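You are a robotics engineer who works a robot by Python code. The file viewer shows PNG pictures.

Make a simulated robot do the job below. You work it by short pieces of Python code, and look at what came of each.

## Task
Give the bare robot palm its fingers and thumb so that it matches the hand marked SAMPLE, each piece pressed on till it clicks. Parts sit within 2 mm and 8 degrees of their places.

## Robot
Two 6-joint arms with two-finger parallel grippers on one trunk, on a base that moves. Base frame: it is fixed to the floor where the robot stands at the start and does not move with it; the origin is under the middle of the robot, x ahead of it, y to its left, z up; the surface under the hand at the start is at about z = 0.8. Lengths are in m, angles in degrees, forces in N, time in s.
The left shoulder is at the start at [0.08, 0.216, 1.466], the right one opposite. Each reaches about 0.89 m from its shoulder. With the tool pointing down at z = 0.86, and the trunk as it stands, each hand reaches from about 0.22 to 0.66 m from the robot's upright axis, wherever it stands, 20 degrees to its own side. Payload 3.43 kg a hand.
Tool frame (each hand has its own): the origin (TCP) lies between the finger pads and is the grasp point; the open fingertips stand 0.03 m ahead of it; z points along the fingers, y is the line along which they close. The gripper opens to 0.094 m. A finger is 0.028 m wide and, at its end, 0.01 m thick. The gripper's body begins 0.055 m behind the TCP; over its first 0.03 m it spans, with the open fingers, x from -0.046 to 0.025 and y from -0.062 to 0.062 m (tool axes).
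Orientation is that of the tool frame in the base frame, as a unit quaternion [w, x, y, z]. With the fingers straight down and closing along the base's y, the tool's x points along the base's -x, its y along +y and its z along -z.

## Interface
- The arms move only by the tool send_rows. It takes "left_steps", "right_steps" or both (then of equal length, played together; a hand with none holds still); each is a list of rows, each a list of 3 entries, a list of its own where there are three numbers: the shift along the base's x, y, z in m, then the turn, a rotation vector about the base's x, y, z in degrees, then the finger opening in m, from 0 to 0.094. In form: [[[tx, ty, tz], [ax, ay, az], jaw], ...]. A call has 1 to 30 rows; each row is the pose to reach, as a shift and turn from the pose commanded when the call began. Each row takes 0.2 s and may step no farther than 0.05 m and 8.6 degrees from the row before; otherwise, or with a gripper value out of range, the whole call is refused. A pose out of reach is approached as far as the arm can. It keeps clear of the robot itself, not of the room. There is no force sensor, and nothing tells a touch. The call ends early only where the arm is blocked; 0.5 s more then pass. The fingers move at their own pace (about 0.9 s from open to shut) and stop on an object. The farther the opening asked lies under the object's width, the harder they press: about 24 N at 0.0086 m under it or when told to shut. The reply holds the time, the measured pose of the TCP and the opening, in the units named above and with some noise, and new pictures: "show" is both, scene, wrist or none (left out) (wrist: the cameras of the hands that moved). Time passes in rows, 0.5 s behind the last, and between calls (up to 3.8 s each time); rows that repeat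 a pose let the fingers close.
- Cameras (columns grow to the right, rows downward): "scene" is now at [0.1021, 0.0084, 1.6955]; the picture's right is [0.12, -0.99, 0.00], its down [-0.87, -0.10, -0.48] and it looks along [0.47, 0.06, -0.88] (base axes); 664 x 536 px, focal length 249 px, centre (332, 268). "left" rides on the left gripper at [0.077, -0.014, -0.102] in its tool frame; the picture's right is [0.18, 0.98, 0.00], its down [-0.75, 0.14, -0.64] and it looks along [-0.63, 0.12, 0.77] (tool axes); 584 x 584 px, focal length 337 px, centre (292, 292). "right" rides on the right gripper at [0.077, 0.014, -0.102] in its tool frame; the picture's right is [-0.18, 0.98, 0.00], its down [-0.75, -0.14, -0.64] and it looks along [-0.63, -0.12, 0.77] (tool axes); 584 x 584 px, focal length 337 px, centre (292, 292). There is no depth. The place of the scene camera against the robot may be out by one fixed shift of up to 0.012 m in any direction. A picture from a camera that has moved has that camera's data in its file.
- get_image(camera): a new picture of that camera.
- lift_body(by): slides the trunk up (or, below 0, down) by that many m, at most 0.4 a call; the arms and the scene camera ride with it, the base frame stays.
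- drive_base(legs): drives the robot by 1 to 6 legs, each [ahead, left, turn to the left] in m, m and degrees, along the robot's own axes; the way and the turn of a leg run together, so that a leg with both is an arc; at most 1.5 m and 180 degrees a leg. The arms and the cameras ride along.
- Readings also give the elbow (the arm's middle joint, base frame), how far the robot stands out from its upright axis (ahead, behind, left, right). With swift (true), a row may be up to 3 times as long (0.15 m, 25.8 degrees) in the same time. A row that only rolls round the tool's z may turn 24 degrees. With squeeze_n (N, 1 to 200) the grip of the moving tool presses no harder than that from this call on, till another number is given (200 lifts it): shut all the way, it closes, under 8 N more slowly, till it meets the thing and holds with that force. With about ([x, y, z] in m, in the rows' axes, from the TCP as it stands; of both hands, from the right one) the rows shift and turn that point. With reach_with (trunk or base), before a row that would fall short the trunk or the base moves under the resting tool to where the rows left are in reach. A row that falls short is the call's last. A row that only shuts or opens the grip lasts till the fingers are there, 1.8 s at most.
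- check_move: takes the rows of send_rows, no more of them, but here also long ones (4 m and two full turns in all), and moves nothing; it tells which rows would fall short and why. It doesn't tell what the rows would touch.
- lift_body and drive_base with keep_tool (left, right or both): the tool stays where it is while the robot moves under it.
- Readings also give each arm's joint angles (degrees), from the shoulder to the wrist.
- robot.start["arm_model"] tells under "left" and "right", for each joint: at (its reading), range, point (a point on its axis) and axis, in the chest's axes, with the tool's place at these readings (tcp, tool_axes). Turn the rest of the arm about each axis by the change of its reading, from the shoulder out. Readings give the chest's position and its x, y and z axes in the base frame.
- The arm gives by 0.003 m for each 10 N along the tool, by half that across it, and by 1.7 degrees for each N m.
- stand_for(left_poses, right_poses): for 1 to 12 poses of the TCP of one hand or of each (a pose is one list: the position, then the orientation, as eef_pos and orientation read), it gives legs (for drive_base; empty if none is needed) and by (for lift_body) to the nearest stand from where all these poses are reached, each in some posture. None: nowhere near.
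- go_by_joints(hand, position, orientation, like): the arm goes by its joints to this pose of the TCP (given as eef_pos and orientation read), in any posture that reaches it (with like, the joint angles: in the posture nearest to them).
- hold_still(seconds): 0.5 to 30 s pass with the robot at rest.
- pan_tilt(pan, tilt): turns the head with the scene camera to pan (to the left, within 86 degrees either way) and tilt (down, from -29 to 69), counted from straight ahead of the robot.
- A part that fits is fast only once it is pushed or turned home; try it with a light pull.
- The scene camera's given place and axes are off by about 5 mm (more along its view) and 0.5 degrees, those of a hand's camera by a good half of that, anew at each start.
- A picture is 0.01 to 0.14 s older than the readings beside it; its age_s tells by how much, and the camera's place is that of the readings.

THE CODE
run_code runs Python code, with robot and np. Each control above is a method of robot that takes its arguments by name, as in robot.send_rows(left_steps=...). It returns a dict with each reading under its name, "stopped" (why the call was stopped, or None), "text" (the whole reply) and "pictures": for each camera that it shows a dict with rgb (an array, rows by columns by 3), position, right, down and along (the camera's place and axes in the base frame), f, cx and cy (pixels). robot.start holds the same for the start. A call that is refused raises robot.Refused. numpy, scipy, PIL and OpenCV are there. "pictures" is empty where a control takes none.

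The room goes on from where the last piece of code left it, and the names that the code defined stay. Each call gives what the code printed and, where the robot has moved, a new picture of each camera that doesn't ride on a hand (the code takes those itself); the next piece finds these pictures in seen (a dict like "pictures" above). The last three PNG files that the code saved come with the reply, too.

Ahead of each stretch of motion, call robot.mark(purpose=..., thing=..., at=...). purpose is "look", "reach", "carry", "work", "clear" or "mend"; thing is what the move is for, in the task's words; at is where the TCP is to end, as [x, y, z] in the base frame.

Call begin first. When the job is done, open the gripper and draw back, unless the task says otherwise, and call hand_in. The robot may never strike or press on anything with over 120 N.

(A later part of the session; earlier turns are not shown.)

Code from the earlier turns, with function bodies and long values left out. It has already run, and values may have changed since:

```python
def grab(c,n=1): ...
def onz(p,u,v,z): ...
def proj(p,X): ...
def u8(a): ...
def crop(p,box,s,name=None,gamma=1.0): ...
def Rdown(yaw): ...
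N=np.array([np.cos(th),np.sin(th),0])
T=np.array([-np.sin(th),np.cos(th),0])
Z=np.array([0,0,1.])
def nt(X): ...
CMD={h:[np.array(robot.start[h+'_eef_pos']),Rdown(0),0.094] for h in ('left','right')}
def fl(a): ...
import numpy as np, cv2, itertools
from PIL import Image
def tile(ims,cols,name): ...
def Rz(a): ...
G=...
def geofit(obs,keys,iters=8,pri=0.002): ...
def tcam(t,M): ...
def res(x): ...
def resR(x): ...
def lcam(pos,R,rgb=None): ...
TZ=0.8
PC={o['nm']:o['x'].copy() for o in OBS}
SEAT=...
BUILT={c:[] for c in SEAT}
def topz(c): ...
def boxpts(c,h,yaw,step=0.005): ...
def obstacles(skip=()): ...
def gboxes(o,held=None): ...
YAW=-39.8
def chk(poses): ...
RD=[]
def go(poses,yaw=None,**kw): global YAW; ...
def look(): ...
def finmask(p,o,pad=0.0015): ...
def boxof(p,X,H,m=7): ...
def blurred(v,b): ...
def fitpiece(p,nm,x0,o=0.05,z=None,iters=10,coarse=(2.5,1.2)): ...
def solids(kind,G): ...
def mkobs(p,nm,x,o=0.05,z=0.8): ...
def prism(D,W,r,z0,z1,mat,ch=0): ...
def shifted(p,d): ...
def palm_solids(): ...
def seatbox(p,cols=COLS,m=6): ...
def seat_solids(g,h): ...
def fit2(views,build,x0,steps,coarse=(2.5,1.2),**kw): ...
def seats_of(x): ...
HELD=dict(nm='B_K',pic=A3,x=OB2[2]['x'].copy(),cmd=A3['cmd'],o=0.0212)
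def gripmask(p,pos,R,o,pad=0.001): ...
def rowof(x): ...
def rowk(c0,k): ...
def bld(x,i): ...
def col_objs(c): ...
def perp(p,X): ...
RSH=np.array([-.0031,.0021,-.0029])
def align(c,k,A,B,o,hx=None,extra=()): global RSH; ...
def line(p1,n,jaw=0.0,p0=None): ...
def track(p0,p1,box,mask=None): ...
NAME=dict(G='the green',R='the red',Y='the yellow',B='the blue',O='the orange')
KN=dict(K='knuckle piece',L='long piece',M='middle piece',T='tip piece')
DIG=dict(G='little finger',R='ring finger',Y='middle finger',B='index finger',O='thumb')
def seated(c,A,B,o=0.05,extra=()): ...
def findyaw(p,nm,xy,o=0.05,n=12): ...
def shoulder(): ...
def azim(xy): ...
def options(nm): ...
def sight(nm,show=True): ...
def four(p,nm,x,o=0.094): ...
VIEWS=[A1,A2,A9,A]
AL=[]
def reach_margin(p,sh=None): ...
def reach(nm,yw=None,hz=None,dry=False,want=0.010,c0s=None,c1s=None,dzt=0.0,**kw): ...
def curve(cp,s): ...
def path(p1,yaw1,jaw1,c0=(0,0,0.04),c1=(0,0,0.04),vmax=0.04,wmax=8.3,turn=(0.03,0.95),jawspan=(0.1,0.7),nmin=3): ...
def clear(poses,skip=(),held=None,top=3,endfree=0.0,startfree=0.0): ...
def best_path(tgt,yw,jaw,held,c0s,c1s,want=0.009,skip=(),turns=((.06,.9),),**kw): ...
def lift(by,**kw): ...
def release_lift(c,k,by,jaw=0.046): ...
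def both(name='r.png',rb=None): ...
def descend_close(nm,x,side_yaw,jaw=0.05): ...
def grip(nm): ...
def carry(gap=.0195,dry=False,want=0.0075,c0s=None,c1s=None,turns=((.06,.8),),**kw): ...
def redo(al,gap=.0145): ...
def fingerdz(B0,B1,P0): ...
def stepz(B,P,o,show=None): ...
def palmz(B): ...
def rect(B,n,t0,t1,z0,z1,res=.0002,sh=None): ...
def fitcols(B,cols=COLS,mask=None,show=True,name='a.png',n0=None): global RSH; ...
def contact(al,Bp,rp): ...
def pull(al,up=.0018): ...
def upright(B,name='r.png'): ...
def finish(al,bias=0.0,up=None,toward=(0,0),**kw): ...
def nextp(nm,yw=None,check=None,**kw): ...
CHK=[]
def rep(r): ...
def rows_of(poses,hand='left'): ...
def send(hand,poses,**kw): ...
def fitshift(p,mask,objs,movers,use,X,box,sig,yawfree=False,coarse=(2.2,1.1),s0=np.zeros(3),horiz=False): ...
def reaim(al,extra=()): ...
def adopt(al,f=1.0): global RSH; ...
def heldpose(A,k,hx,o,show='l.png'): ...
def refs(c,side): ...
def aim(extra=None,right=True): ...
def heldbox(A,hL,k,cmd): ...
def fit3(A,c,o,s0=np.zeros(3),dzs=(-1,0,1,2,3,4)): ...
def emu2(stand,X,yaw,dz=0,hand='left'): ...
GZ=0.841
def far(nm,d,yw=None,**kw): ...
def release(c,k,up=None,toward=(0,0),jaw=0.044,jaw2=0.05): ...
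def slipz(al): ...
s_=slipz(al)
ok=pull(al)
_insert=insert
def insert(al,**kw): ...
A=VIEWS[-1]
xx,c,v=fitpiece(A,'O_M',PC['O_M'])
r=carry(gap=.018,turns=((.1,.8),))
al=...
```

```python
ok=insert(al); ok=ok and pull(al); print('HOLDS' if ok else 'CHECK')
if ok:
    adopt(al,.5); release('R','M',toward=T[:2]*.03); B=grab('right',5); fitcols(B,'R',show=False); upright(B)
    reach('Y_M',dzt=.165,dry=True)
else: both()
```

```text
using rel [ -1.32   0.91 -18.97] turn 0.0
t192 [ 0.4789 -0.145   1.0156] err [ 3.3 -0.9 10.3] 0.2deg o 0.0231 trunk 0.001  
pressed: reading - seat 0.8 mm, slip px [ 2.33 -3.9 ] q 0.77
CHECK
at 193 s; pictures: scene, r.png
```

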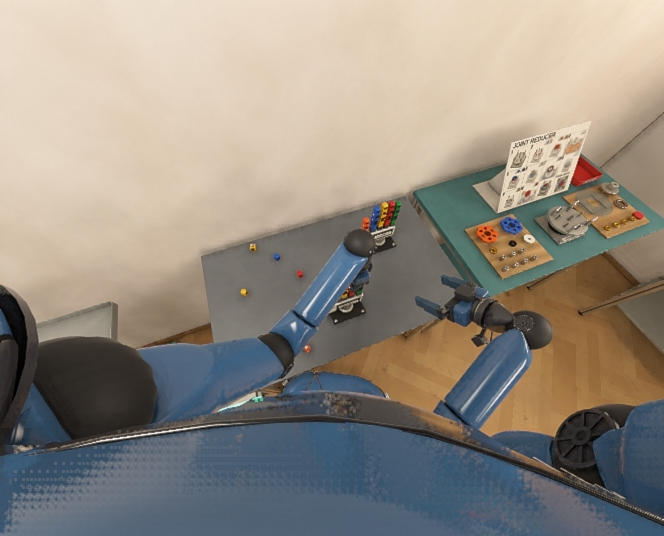

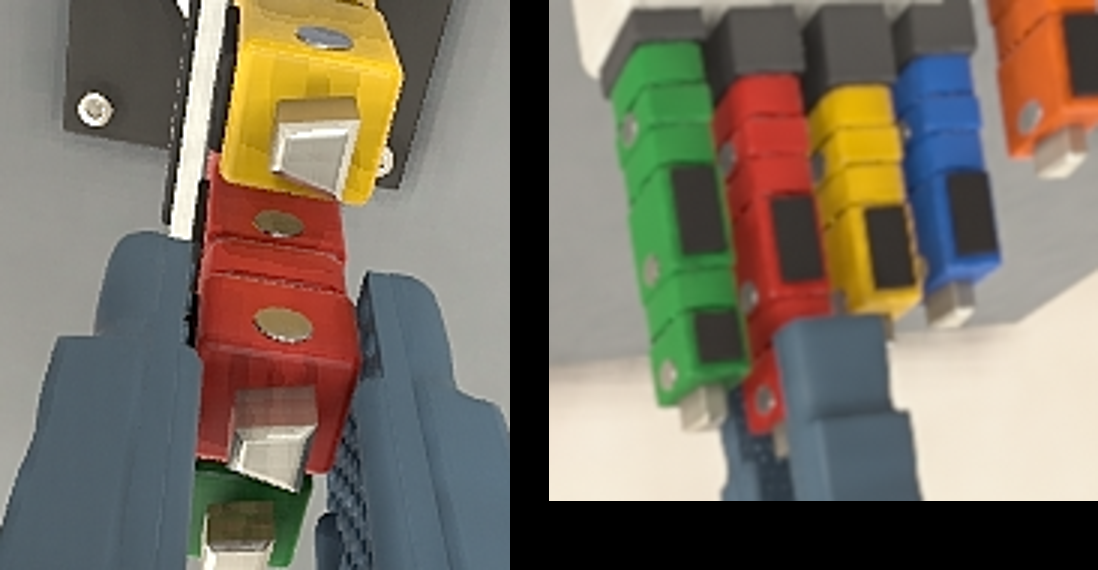

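```python
def track_held(al,A0,A1):
    k=al['nm'][2]; R=Rdown(al['A']['cmd'][1]); H=G['H'+k]; best=None
    F=[(al['hL']+R.apply([.0103,0,0])+Z*(H-G['pz']),(13,11,13,11)),(al['hL']+Z*(H+.006),(15,15,15,9))] if k!='T' else [(al['hL']+R.apply([.009,0,0])+Z*.008,(17,12,17,12)),(al['hL']+Z*(H-.002)+R.apply([-.004,0,0]),(14,18,20,16))]
    for X,m in F:
        uv=proj(al['A'],X); d,q=track(A0,A1,(uv[0]-m[0],uv[1]-m[1],uv[0]+m[2],uv[1]+m[3])); g=(proj(al['A'],X+Z*.003)-uv)/.003
        s_=d@g/(g@g); lat=np.linalg.norm(d-g*s_)
        if best is None or q>best[2]: best=(float(s_),float(lat),float(q))
    return best
def insert(al,press=None,dyaw=None):
    nm=al['nm']; c,k=nm[0],nm[2]; A=al['A']; dL=al['tL']-A['position']; dL/=-dL[2]; press=press or .0095
    rel=al['relL']+dL*al.get('lam',0)
    dyaw=(-al['yh'] if abs(al['yh'])>1.6 else 0.) if dyaw is None else dyaw; print('using rel',(nt(rel)*1e3).round(2),'turn %.1f'%dyaw)
    assert np.linalg.norm(rel[:2])<0.006 and -0.03<rel[2]<-0.0115 and abs(dyaw)<7 and abs(al.get('res',0))<.0011
    p0=CMD['left'][0].copy(); Ps=p0+rel; R=Rdown(YAW+dyaw)
    zs=np.interp([.17,.42,.7,.93],[0,1],[p0[2],Ps[2]]); ps=[(np.r_[p0[:2]+rel[:2]*(1.0 if i else .9),z],R,0.0) for i,z in enumerate(zs)]
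    ps+=[(Ps-Z*press*f,R,0.0) for f in (.25,.65,1)]
    robot.mark(purpose='work',thing='press %s %s onto the %s'%(NAME[c],KN[k],DIG[c]),at=fl(Ps))
    r=go(ps,YAW+dyaw); A1_=look(); s_,lat,q=track_held(al,A,A1_); Ps=Ps-Z*s_
    gz=(r['left_eef_pos'][2]-Ps[2])*1e3; print('pressed: reading - seat %.1f mm, slid %.1f mm, sideways %.1f px, q %.2f'%(gz,s_*1e3,lat,q))
    al.update(Ps=Ps,Ap=A1_,rp=r,gz=gz,zpress=CMD['left'][0][2])
    return abs(gz)<2.6 and -.001<s_<.0055 and lat<1.6
def pull(al,up=.0018):
    nm=al['nm']; Bp=grab('right',4) if al['B'] is not None else None
    zc=contact(al,Bp,al['rp']) if Bp is not None else .55*al['rp']['left_eef_pos'][2]+.45*al['Ps'][2]
    al.update(zc=zc,Bp=Bp); P=np.r_[al['Ps'][:2],zc+up]
    robot.mark(purpose='work',thing='light pull on %s %s'%(NAME[nm[0]],KN[nm[2]]),at=fl(P))
    r=go(line(P,3)); A=look(); s_,lat,q=track_held(al,al['Ap'],A); dz=(r['left_eef_pos'][2]-al['rp']['left_eef_pos'][2])*1e3
    print('pressed by %.1f mm; pulled: rose %.1f mm, slid %.1f mm q %.2f'%((zc-al['zpress'])*1e3,dz,s_*1e3,q)); al.update(Aq=A,dz=dz)
    return abs(dz)<0.5 and abs(s_)<.0005
s_,lat,q=track_held(al,al['A'],al['Ap']); print(s_,lat,q); al['Ps']=al['Ps']-Z*s_
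ok=lat<1.6 and abs(s_)<.004 and pull(al); print('HOLDS' if ok else 'CHECK')
if ok:
    adopt(al,.5); release('R','M',toward=T[:2]*.03); B=grab('right',5); fitcols(B,'R',show=False); upright(B)
    reach('Y_M',dzt=.165,dry=True)
else: both()
```

```text
0.000215122745921779 0.1998793464895879 0.989466667175293
contact vs aim (mm): camera 0.6 (q 0.99) reading 1.1 -> 0.6
t194 [ 0.4789 -0.145   1.0274] err [ 3.5 -0.9 -1.5] 0.2deg o 0.0231 trunk 0.001  
pressed by 9.9 mm; pulled: rose 0.0 mm, slid 0.0 mm q 1.00
HOLDS
map shift [-0.7  0.5  0. ]
clear [('colR', (0.0082, 'tip1', 0)), ('colG', (0.0101, 'tip1', 0))] tips over top 0.005 every row is in reach
t195 [ 0.4854 -0.1157  1.0501] err [ 4.  -0.1 -0.4] 0.0deg o 0.05 trunk 0.001  
R dz mm [ 0.02 -0.41  0.52] dt -0.31 cost 0.27
[(37, 1, -121.2, -101, -19, 19), (180, -1, 58.8, 79, 161, 19)]
14 [('colR', (0.0133, 'tip-1', 0)), ('wall', (0.0153, 'back', 13)), ('colY', (0.0211, 'tip-1', 1)), ('colB', (0.0297, 'tip-1', 1))] every row is in reach | grasp: every row is in reach margin 0.007
NOT MOVED
at 195 s; pictures: scene, r.png
```

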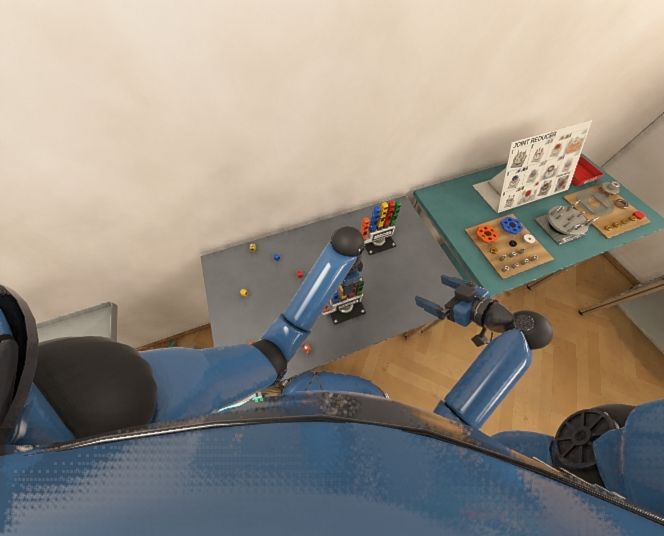

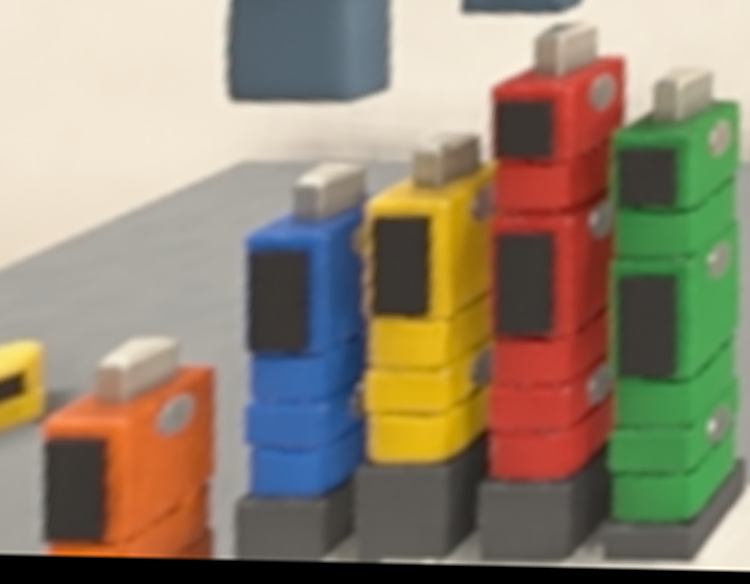

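```python
B=grab('right',12); CHK.append(B); fitcols(B,'GR',show=False)
ims=[rect(b,.4917,-.085,-.02,.965,1.03,res=.00013) for b in (al['Bp'],B)]
tile(ims,2,'r.png')
A=look(); tile([np.array(crop(a,(255,170,340,300),5,None,.8)) for a in (AL[-2]['Ap'],al['Ap'],al['Aq'])]+[np.array(crop(A,(245,230,330,360),5,None,.8))],4,'l.png')
```

```text
G dz mm [-0.16 -0.29 -0.63] dt 0.27 cost 0.19
R dz mm [ 0.02 -0.4   0.52] dt -0.29 cost 0.27
at 195 s; pictures: r.png, l.png
```

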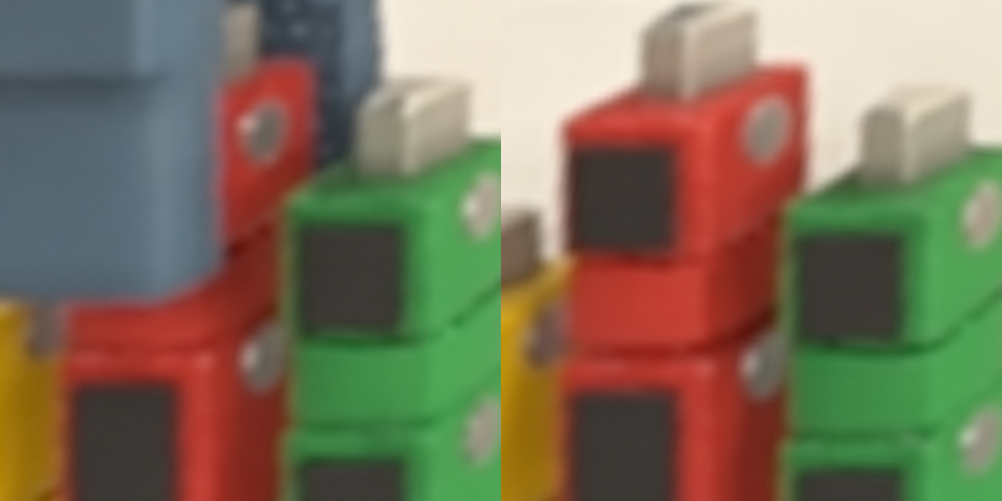

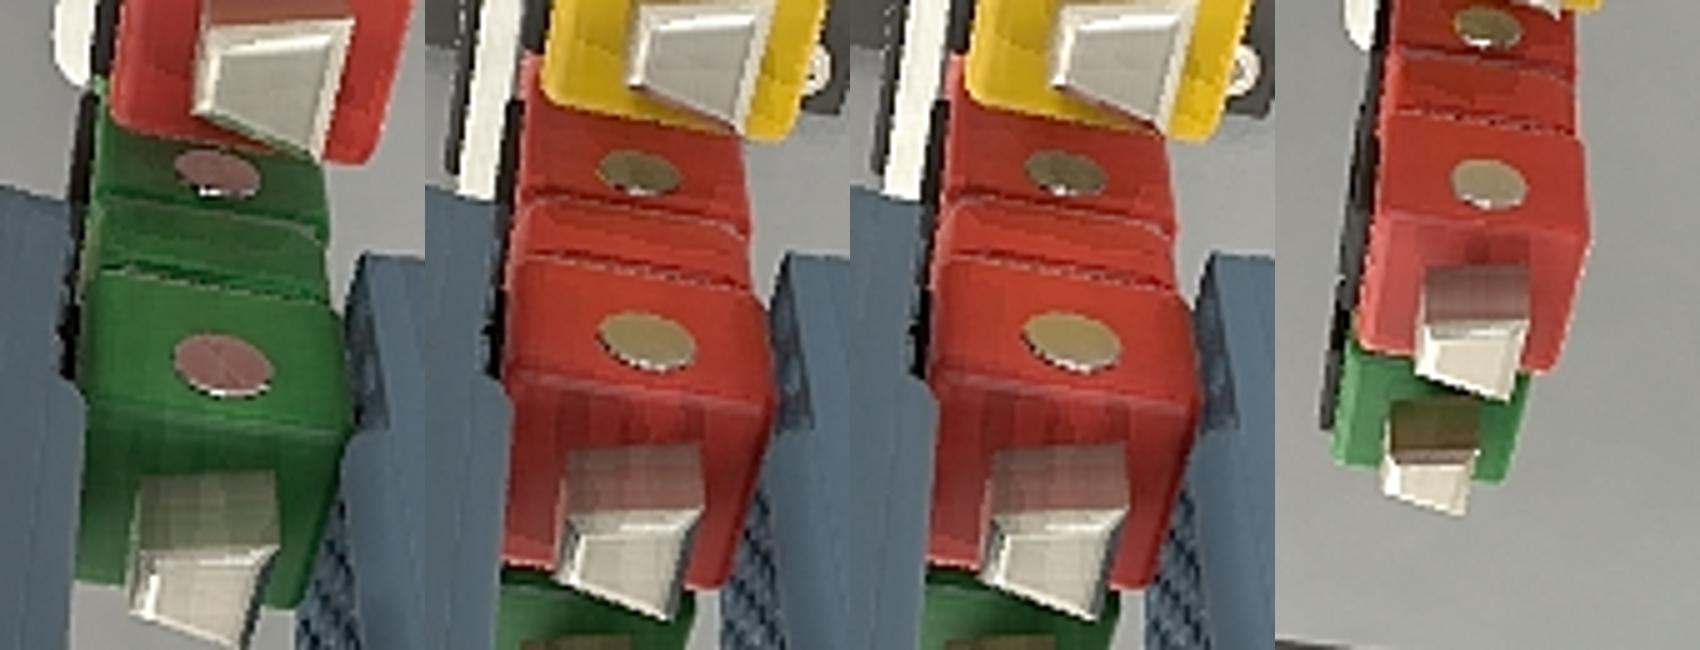

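```python
def regrip(c,k,al,proud=.0013):
    P=np.r_[al['Ps'][:2],al['zc']+proud]; d=CMD['left'][0]-P
    ps=path(P,YAW,0.046,c0=-d*[.6,.6,.05],c1=Z*d[2]*.6,vmax=.02); print(clear(ps)[:2],chk(ps)); ps.append((P,CMD['left'][1],0.0))
    robot.mark(purpose='mend',thing='grip %s %s again, as it did not click'%(NAME[c],KN[k]),at=fl(P))
    r=go(ps); BUILT[c].pop(); HELD.update(o=r['left_opening'],pic=look()); return P
P=regrip('R','M',al)
robot.mark(purpose='mend',thing='lift the red middle piece clear to press it again',at=fl(P+Z*.015))
r=go(line(P+Z*.015,3))
al=aim()
```

```text
[('colR', (0.0088, 'fin1', 3)), ('colG', (0.0099, 'tip1', 3))] every row is in reach
t197 [ 0.4789 -0.145   1.0269] err [ 3.4 -0.7  0.5] 0.1deg o 0.0227 trunk 0.001  
t198 [ 0.4789 -0.145   1.0419] err [ 3.  -0.7  1.4] 0.1deg o 0.0227 trunk 0.001  
held in tool [ 0.52  0.74 41.  ] yaw -0.5 target shift [-0.82  0.93  0.  ] relL [  0.07  -0.24 -15.75] rel [  0.13  -0.53 -16.34] lam 0.58 res 0.53 cost [0.58 0.64 0.27 0.51]
at 198 s; pictures: scene, a.png
```

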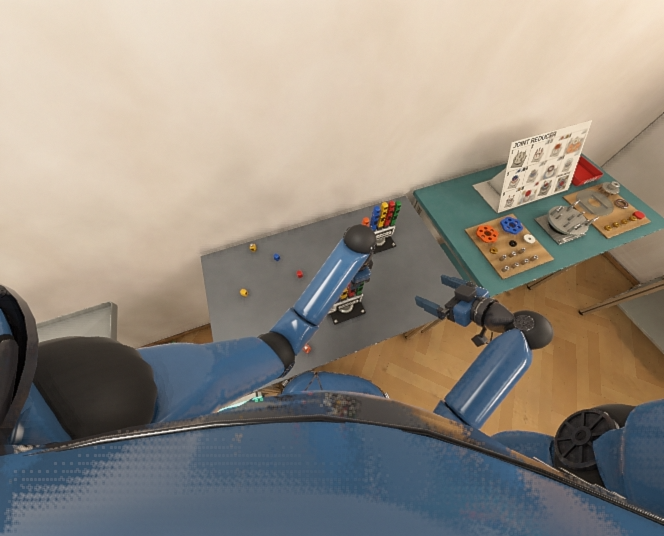

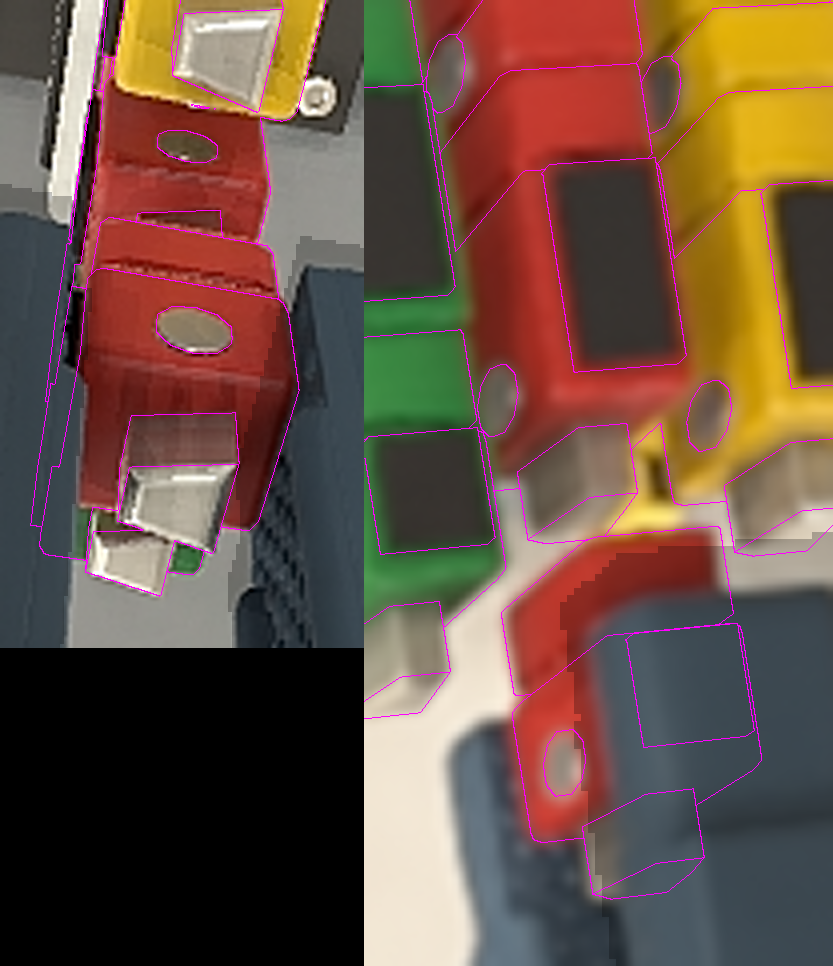

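```python
ok=insert(al,press=.011); ok=ok and pull(al,.0026); print('HOLDS' if ok else 'CHECK')
if ok:
    release('R','M',toward=T[:2]*.03); B=grab('right',8); fitcols(B,'R',show=False); upright(B)
else: both()
```

```text
using rel [  0.13  -0.53 -16.34] turn 0.0
t200 [ 0.4789 -0.1455  1.0145] err [ 1.9  0.1 12.6] 0.3deg o 0.0227 trunk 0.001  
pressed: reading - seat 1.8 mm, slid 0.2 mm, sideways 0.3 px, q 0.98
contact vs aim (mm): camera 0.0 (q 0.99) reading 1.9 -> 0.6
t201 [ 0.4789 -0.1455  1.0285] err [ 2.4  0.3 -1.3] 0.2deg o 0.0227 trunk 0.001  
pressed by 11.3 mm; pulled: rose 0.1 mm, slid 0.1 mm q 1.00
HOLDS
clear [('colR', (0.0083, 'tip1', 0)), ('colG', (0.01, 'tip1', 0))] tips over top 0.004 every row is in reach
t202 [ 0.4854 -0.1162  1.0491] err [4.3 0.3 0.5] 0.2deg o 0.05 trunk 0.001  
R dz mm [-0.09 -0.4  -0.66] dt -0.25 cost 0.28
at 202 s; pictures: scene, r.png
```

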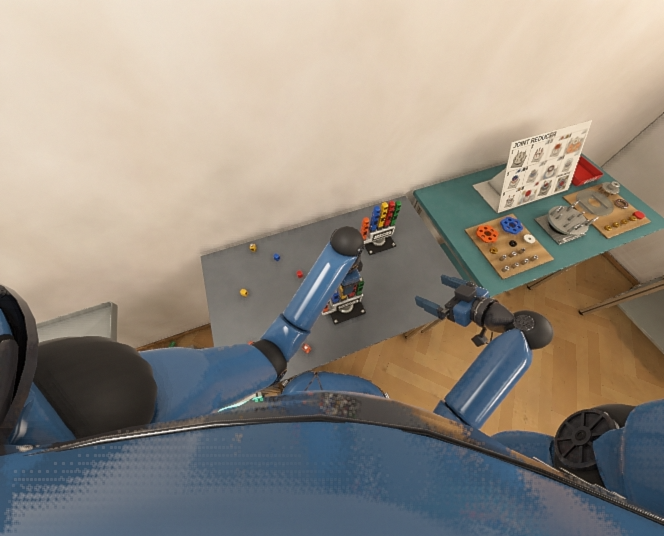

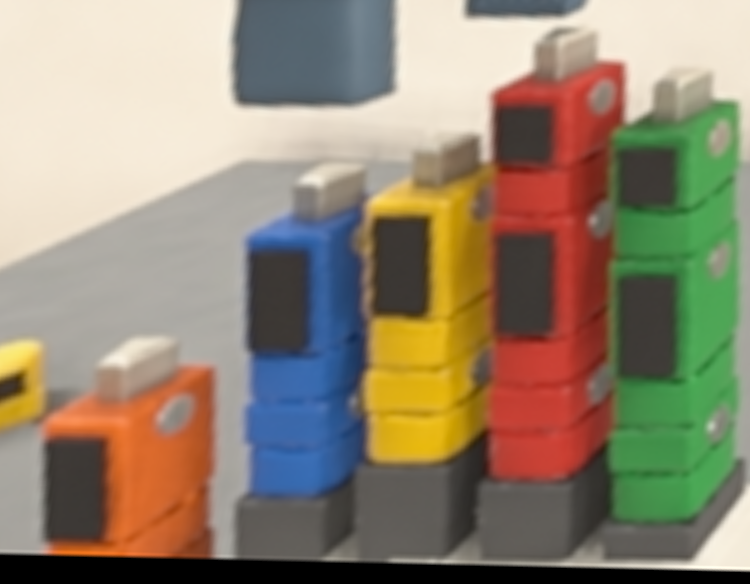

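```python
Ag=[v for v in VIEWS if abs(v['cmd'][0][0]-.8727)<.001][0]
print('skirting foot n',[round(float(onz(Ag,u,v,0)@N),3) for u,v in ((480,32),(555,1))],'table edge',round(float(onz(Ag,470,311,.8)@N),3))
ok=far('Y_M',0.165); print(ok)
```

```text
skirting foot n [0.929, 0.933] table edge 0.93
[(37, 1, -121.2, -101, -19, 19), (180, -1, 58.8, 79, 161, 19)]
14 [('colR', (0.0125, 'tip-1', 0)), ('wall', (0.0153, 'back', 13)), ('colY', (0.0201, 'tip-1', 1)), ('colB', (0.0287, 'tip-1', 1))] every row is in reach | grasp: every row is in reach margin 0.007
t206 [0.9146 0.0554 1.047 ] err [3.5 0.3 1.7] 0.3deg o 0.05 trunk 0.001  
Y_M [9.154000e-01 5.560000e-02 1.486563e+02] moved [ 0.9  0.2 -0.1] cost 0.82
t208 [0.9146 0.0554 0.882 ] err [ 2.5 -0.5  1.5] 0.2deg o 0.05 trunk 0.166  
Y_M [9.147000e-01 5.640000e-02 1.485383e+02] moved [-0.7  0.8 -0.1] cost 0.72
True
at 208 s; pictures: scene, l.png
```

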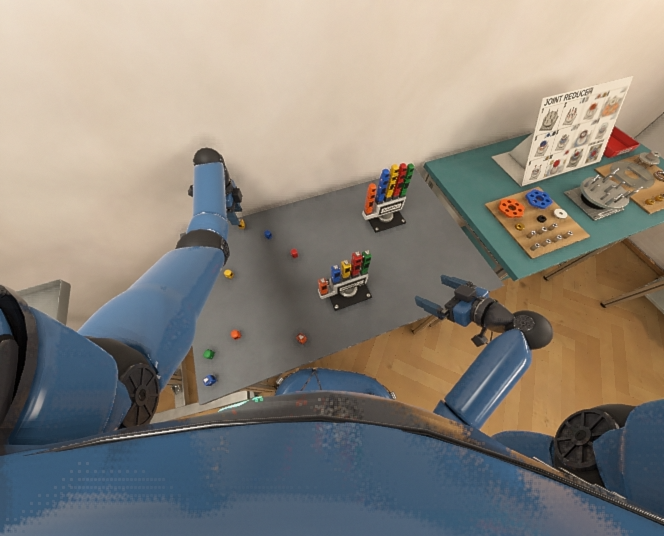

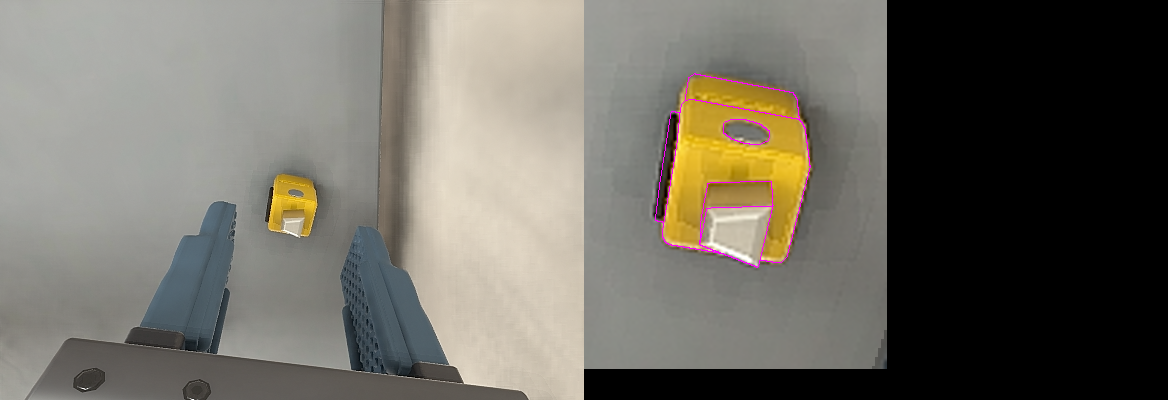

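```python
grip('Y_M')
robot.mark(purpose='carry',thing='the yellow middle piece',at=fl(np.r_[SEAT['Y'][:2],topz('Y')+GZ-TZ]))
lift(0.165)
r=carry(gap=.017,turns=((.1,.8),),c0s=[-N*.05+Z*.04,-N*.1+Z*.05])
if r: al=aim()
```

```text
t210 [0.9147 0.0564 0.841 ] err [ 3.1 -0.2  1.5] 0.2deg o 0.023 trunk 0.166  
in tool [-1.18  0.9  41.  ] yaw -0.3 cost 0.65
t213 [0.9147 0.0564 1.006 ] err [ 2.9 -0.2  0.8] 0.2deg o 0.023 trunk 0.001  
14 [('colY', (0.0072, 'held', 13)), ('colR', (0.0075, 'tip-1', 13)), ('colB', (0.0164, 'held', 12))] top z 1.049 every row is in reach
t216 [ 0.4861 -0.116   1.0472] err [ 1.4 -1.   2.7] 0.3deg o 0.023 trunk 0.001  
held in tool [-1.28  0.92 41.  ] yaw -0.5 target shift [-0.07  2.23  0.  ] relL [ -0.09   2.33 -17.  ] rel [  0.19   0.96 -19.78] lam 2.78 res 0.18 cost [0.75 0.87 0.43 0.65]
at 216 s; pictures: scene, a.png
```

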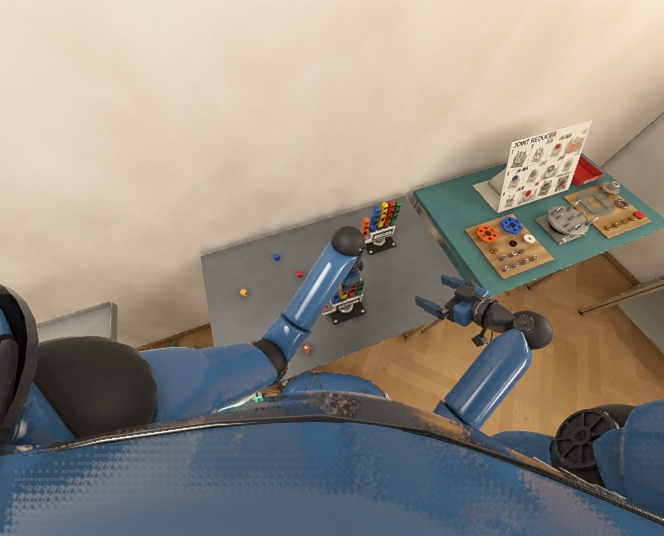

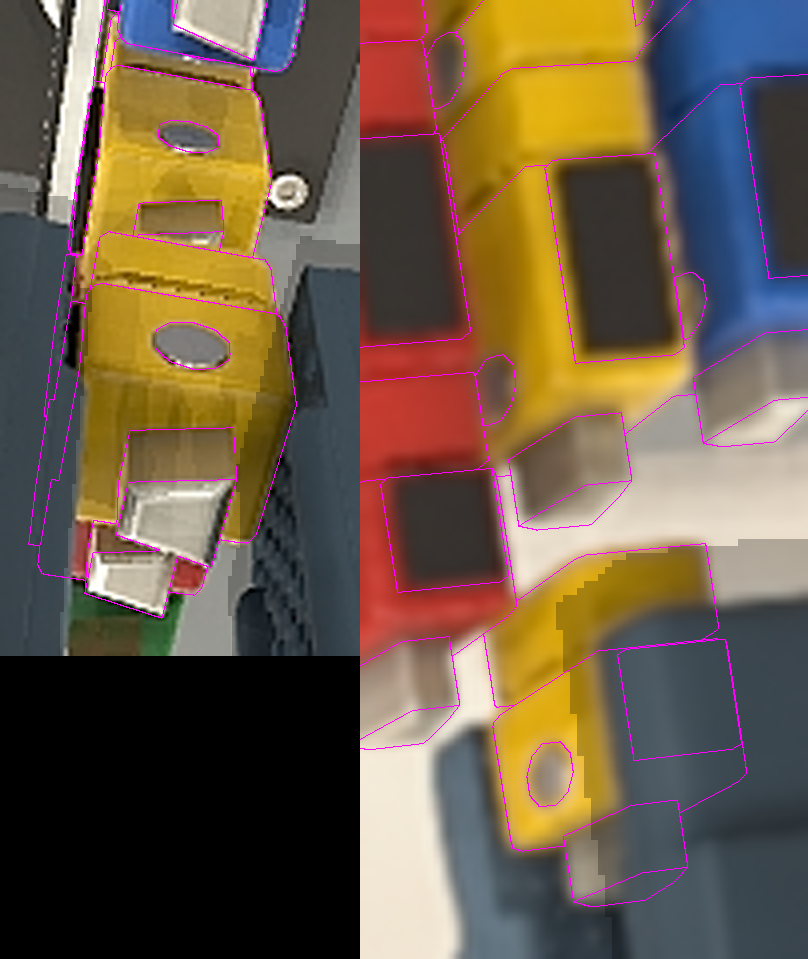

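```python
def done(al,toward=(0,0),up=None,f=.5,press=.0105):
    c,k=al['nm'][0],al['nm'][2]
    ok=insert(al,press=press); ok=ok and pull(al,.0024); print('HOLDS' if ok else 'CHECK')
    if not ok: both(); return False
    adopt(al,f); release(c,k,toward=toward,up=up); B=grab('right',8); CHK.append(B); o=fitcols(B,c,show=False)[c]; upright(B)
    step=(o[-2]-o[-3])*1e3; print('top joint: %.2f mm over the one below'%step); return step<0.35
ok=done(al,toward=T[:2]*.035)
if ok: print(options('O_M'))
```

```text
using rel [  0.19   0.96 -19.78] turn 0.0
t218 [ 0.4865 -0.1151  1.0169] err [ 1.7 -0.2 13.1] 0.4deg o 0.0233 trunk 0.001  
pressed: reading - seat 3.3 mm, slid 0.7 mm, sideways 0.1 px, q 0.99
CHECK
at 218 s; pictures: scene, r.png
```

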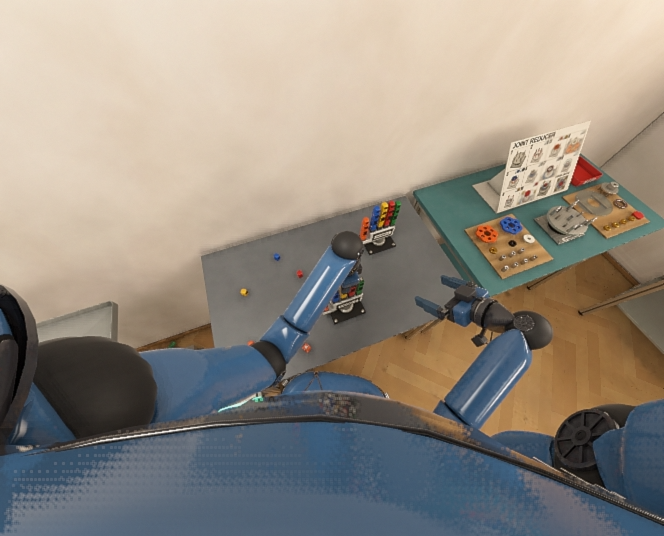

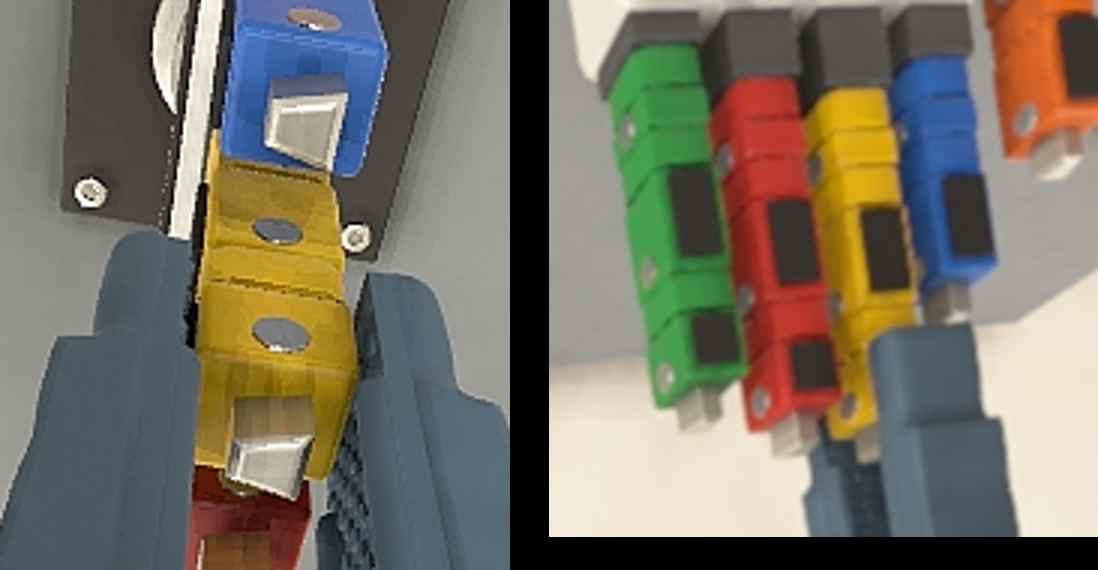

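```python
def zbias():
    free=[e for p,y,e,a,r in RD if abs(e[2])<.0032][-7:]; return float(np.median([e[2] for e in free]))
def contact(al,Bp,rp):
    B0=al['B']; B1=dict(B0); B1['rgb']=Bp['rgb']; c=al['nm'][0]; Bs=shifted(B0,-RSH)
    ref='G' if c in 'YBO' else 'B'
    uv=proj(Bs,np.array([SEAT[ref]+T*a+Z*b-N*.011 for a in (-.012,.012) for b in (-.004,.016)])); lo=np.maximum(uv.min(0),3)
    d0,q0=track(B0,B1,(*lo,*uv.max(0))); B1['cx']=B0['cx']+d0[0]; B1['cy']=B0['cy']+d0[1]
    zb=al.get('zb',zbias()); eh=al.get('eh',zb)
    zc=al['cmd'][2]-(stepz(B0,al['cmd'],HELD['o'])-stepz(B1,al['Ps'],HELD['o']))+.4*(eh-zb); zr=rp['left_eef_pos'][2]-zb; zv=al['Ps'][2]+.4*(eh-zb)
    good=q0>.85 and abs(zc-zr)<.0028
    z=(.5*zc+.35*zr+.15*zv) if good else (.55*zr+.45*zv); z0=al['Ps'][2]
    print('contact vs aim (mm): camera %.1f (q %.2f) reading %.1f -> %.1f'%((zc-z0)*1e3,q0,(zr-z0)*1e3,(z-z0)*1e3)); return z
_aim=aim
def aim(extra=None,right=True):
    a=_aim(extra,right); a['eh']=RD[-1][2][2]; a['zb']=float(np.median([e[2] for p,y,e,_,r in RD[-4:]])); return a
_ins=insert
def insert(al,**kw):
    ok=_ins(al,**kw); s_,lat,q=track_held(al,al['A'],al['Ap'])
    return abs(al['gz']-.7*al['eh']*1e3)<2.6 and -.001<s_<.0055 and lat<1.6
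def after(al,toward=(0,0),up=None,f=.5):
    c,k=al['nm'][0],al['nm'][2]
    ok=pull(al,.0024); print('HOLDS' if ok else 'CHECK')
    if not ok: both(); return False
    adopt(al,f); release(c,k,toward=toward,up=up); B=grab('right',8); CHK.append(B); o=fitcols(B,c,show=False)[c]; upright(B)
    step=(o[-2]-o[-3])*1e3; print('top joint: %.2f mm over the one below'%step); return step<0.35
def done(al,press=.0105,**kw):
    if not insert(al,press=press): print('CHECK'); both(); return False
    return after(al,**kw)
al['eh']=.0027; al['zb']=.0015
ok=after(al,toward=T[:2]*.035)
if ok: print(options('O_M'))
```

```text
contact vs aim (mm): camera 0.4 (q 0.99) reading 1.8 -> 0.9
t219 [ 0.4865 -0.1151  1.03  ] err [ 2.2 -0.4 -0. ] 0.5deg o 0.0232 trunk 0.001  
pressed by 10.7 mm; pulled: rose 0.0 mm, slid 0.1 mm q 1.00
HOLDS
map shift [0.1 0.4 0. ]
clear [('colY', (0.0092, 'tip1', 0)), ('colR', (0.0117, 'fin1', 0))] tips over top -0.007 every row is in reach
t221 [ 0.4941 -0.0809  1.0422] err [ 3.2  0.7 -0.5] 0.2deg o 0.0501 trunk 0.001  
Y dz mm [ 0.2  -0.   -0.53] dt -0.61 cost 0.44
top joint: -0.52 mm over the one below
[(180, -1, -72.6, -5, 30, 150)]
at 221 s; pictures: scene, r.png
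```

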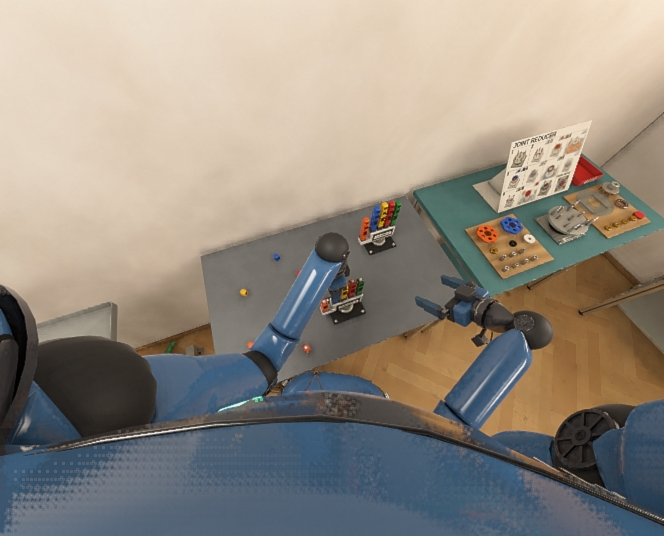

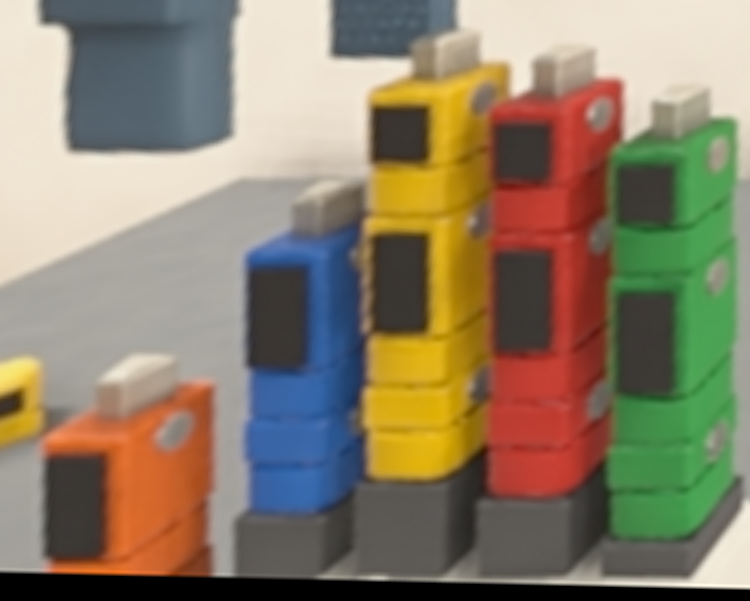

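```python
import inspect
print(RD[-1][4]['text'])
reach('O_M',dry=True)
S=grab('scene',2); Image.fromarray(u8(S['rgb'])).save('s.png')
```

```text
time: 221.1
left_eef_pos: [0.4973, -0.0802, 1.0417]
left_orientation: [0.0, 0.781, 0.624, -0.001]
left_opening: 0.0501
left_joint angles: [-26.5, 5.1, 0.0, 109.5, 0.1, -114.5, -36.3]
left_elbow: [0.3804, 0.1982, 1.1505]
right_eef_pos: [0.2989, -0.2861, 1.1141]
right_orientation: [0.443, -0.029, 0.895, 0.029]
right_opening: 0.094
right_joint angles: [34.8, -16.0, 0.0, 129.0, 52.1, -96.5, -64.0]
right_elbow: [0.0565, -0.0056, 1.1509]
left joints allow a turn about the tool's z of: [130.0, -200.0]
trunk travel left (down, up): [-0.839, 0.001]
robot x, y, heading: [0.1503, 0.1478, -39.8]
stands out: [0.468, 0.404, 0.378, 0.419]
chest position: [0.1482, 0.1485, 1.5069]
chest axes: [[0.7673, -0.6413, 0.0], [0.6413, 0.7673, -0.0002], [0.0001, 0.0002, 1.0]]
head pan, tilt: [6.7, 61.6]
[(180, -1, -72.6, -5, 30, 150)]
9 [('O_M', (0.0173, 'tip-1', 8)), ('colY', (0.0182, 'tip1', 0)), ('colB', (0.0195, 'tip1', 1)), ('colO', (0.0349, 'tip1', 3))] every row is in reach | grasp: every row is in reach margin 0.176
NOT MOVED
at 221 s; pictures: scene, s.png
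```

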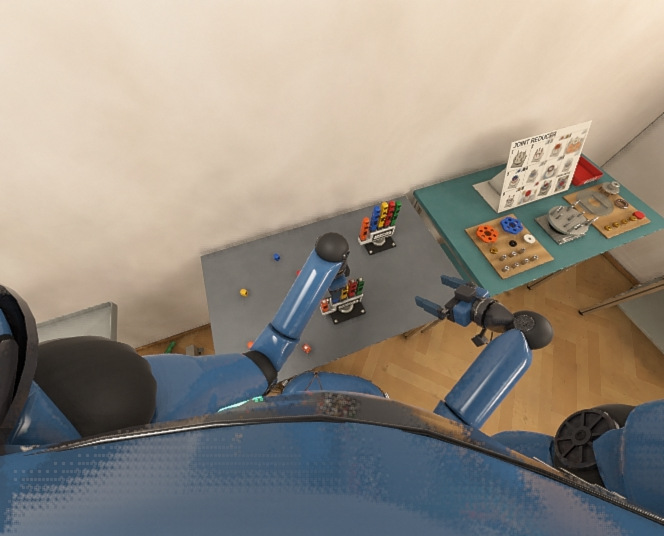

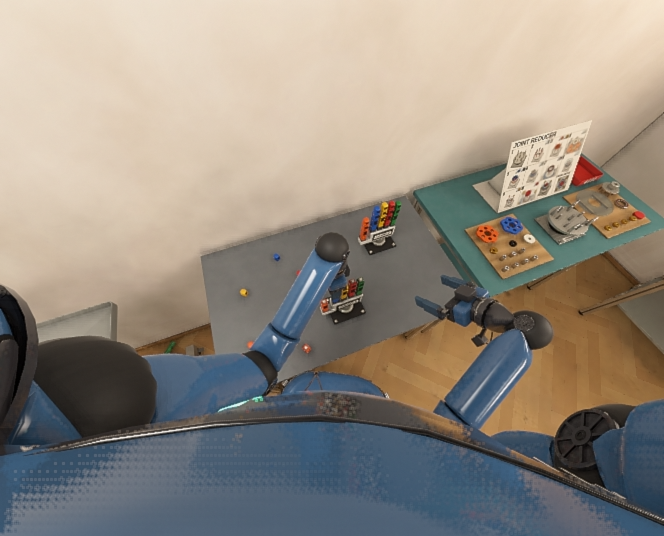

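```python
ok=nextp('O_M'); print(ok)
```

```text
[(180, -1, -72.6, -5, 30, 150)]
9 [('O_M', (0.0173, 'tip-1', 8)), ('colY', (0.0182, 'tip1', 0)), ('colB', (0.0195, 'tip1', 1)), ('colO', (0.0349, 'tip1', 3))] every row is in reach | grasp: every row is in reach margin 0.176
t223 [0.4236 0.0775 0.882 ] err [ 3.2 -0.3  0.3] 0.3deg o 0.0501 trunk 0.001  
O_M [ 0.4232  0.0755 16.8043] moved [-0.4 -2.  -0.6] cost 0.57
True
at 223 s; pictures: scene, l.png
```

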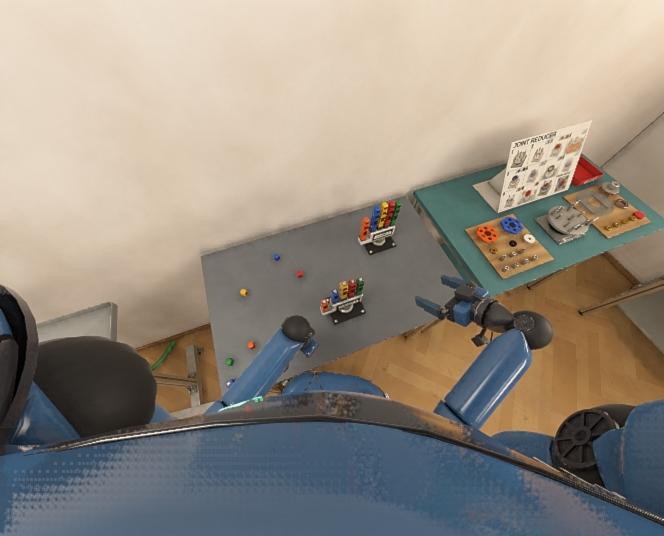

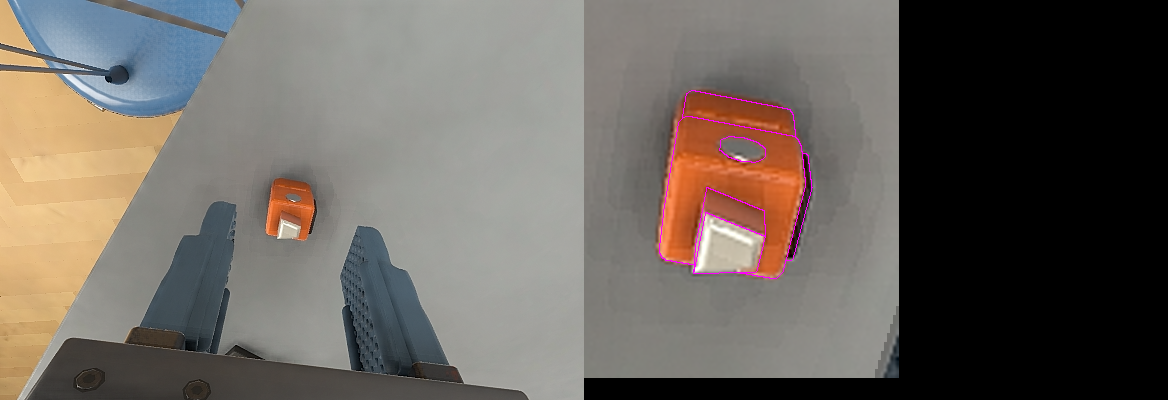

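```python
print([(e*1e3).round(1) for p,y,e,_,r in RD[-10:]])
grip('O_M'); r=carry(gap=.017,turns=((.1,.8),))
if r: al=aim()
```

```text
[array([4.3, 0.3, 0.5]), array([3.5, 0.3, 1.7]), array([ 2.5, -0.5,  1.5]), array([ 3.1, -0.2,  1.5]), array([ 2.9, -0.2,  0.8]), array([ 1.4, -1. ,  2.7]), array([ 1.7, -0.2, 13.1]), array([ 2.2, -0.4, -0. ]), array([ 3.2,  0.7, -0.5]), array([ 3.2, -0.3,  0.3])]
t225 [0.4232 0.0755 0.841 ] err [ 2.6 -0.2  0.3] 0.2deg o 0.0229 trunk 0.001  
in tool [-1.51 -1.07 41.  ] yaw -0.2 cost 0.52
22 [('colO', (0.008, 'held', 21)), ('colB', (0.0168, 'fin-1', 21)), ('colY', (0.0454, 'cam', 21))] top z 1.003 every row is in reach
t230 [ 0.4949 -0.0481  0.9986] err [ 2.5 -0.8  1.4] 0.5deg o 0.0229 trunk 0.001  
held in tool [-1.41 -1.04 41.  ] yaw -0.3 target shift [ 0.31 -2.38  0.  ] relL [  0.33  -2.28 -17.  ] rel [  0.19  -1.46 -18.65] lam 1.65 res 0.09 cost [0.88 0.92 0.43 0.48]
at 230 s; pictures: scene, a.png
```

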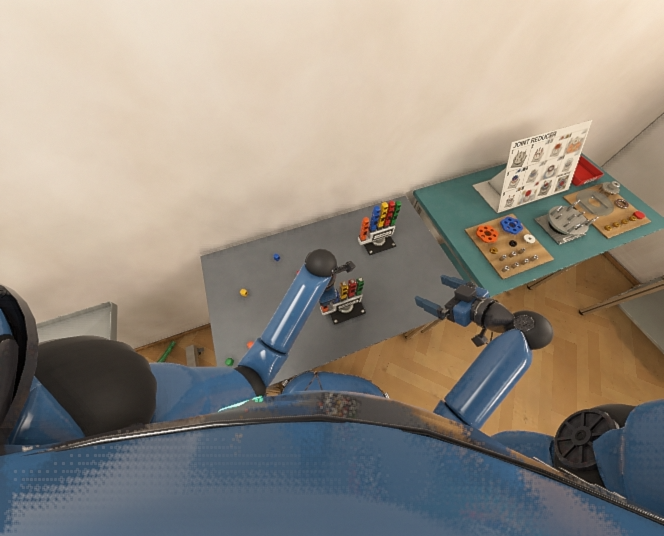

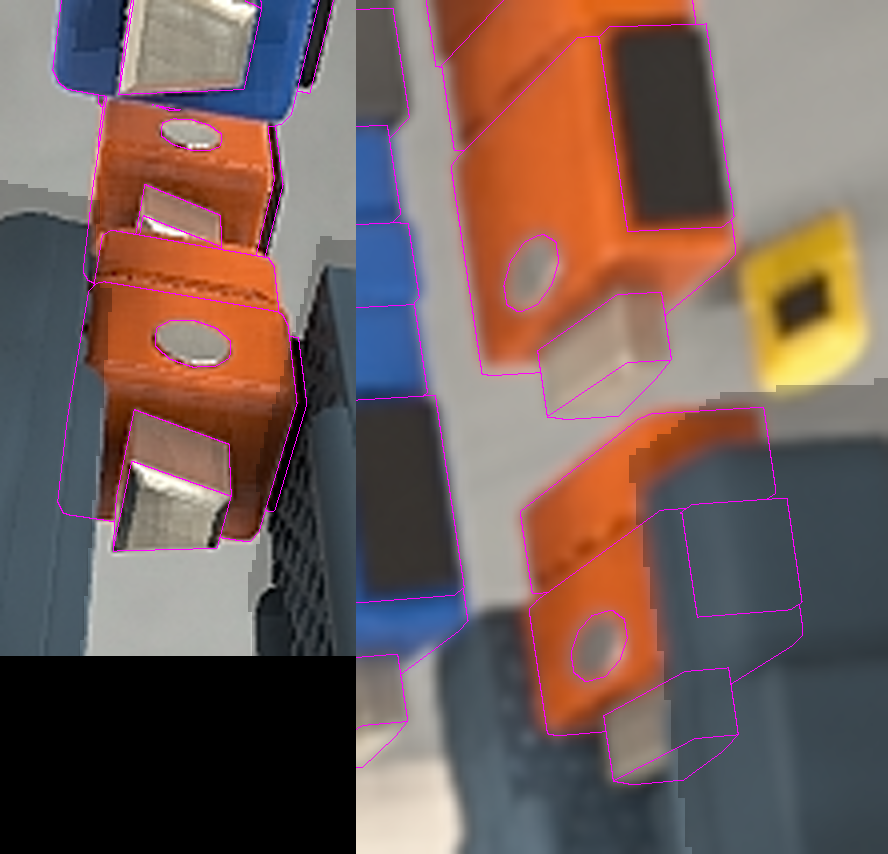

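```python
ok=done(al,toward=T[:2]*.035); print(ok)
```

```text
using rel [  0.19  -1.46 -18.65] turn 0.0
t232 [ 0.4948 -0.0495  0.9695] err [ 1.2  0.3 12.3] 0.3deg o 0.0229 trunk 0.001  
pressed: reading - seat 1.8 mm, slid -0.0 mm, sideways 0.1 px, q 0.99
contact vs aim (mm): camera 0.3 (q 0.99) reading 1.5 -> 0.8
t233 [ 0.4948 -0.0495  0.9831] err [ 3.7 -0.2  1.2] 0.2deg o 0.0229 trunk 0.001  
pressed by 11.3 mm; pulled: rose 2.5 mm, slid -0.0 mm q 1.00
CHECK
False
at 233 s; pictures: scene, r.png
```

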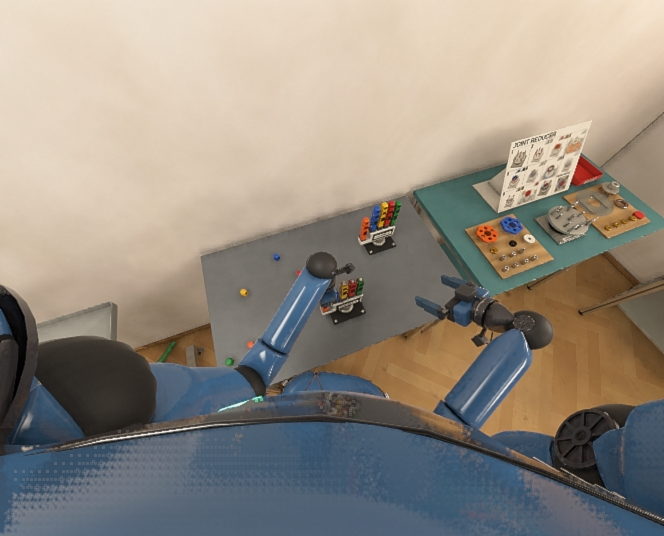

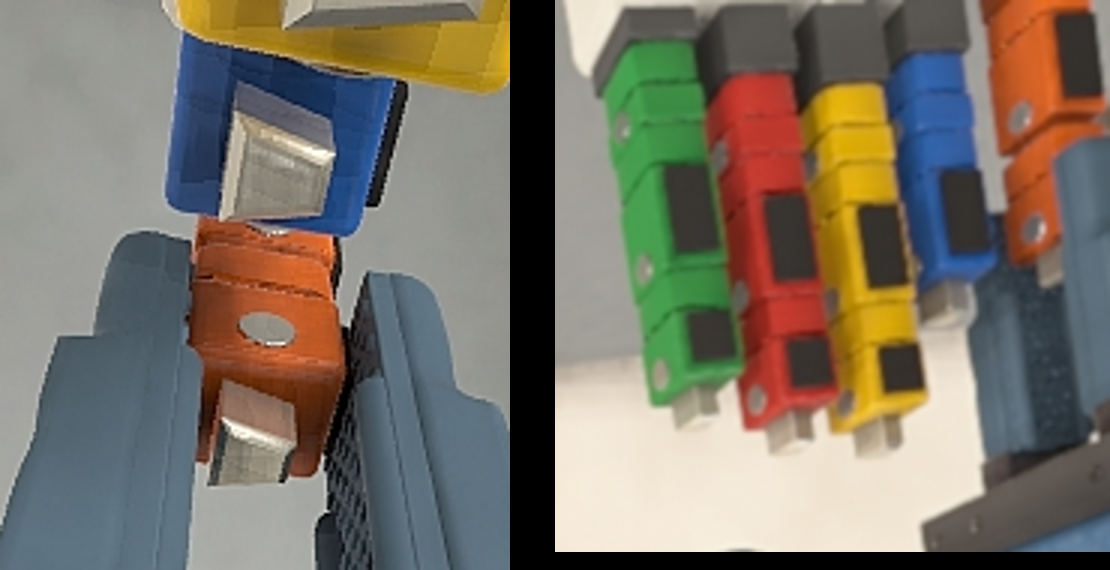

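```python
al=redo(al)
```

```text
t234 [ 0.4948 -0.0495  0.9945] err [3.5 0.5 1.5] 0.2deg o 0.0229 trunk 0.001  
held in tool [-1.43 -0.99 41.  ] yaw -0.4 target shift [-0.44 -3.38  0.  ] relL [ -0.56  -1.83 -12.87] rel [ -0.73  -0.93 -14.63] lam 1.76 res -0.04 cost [0.89 0.86 0.46 0.51]
at 234 s; pictures: scene, a.png
```

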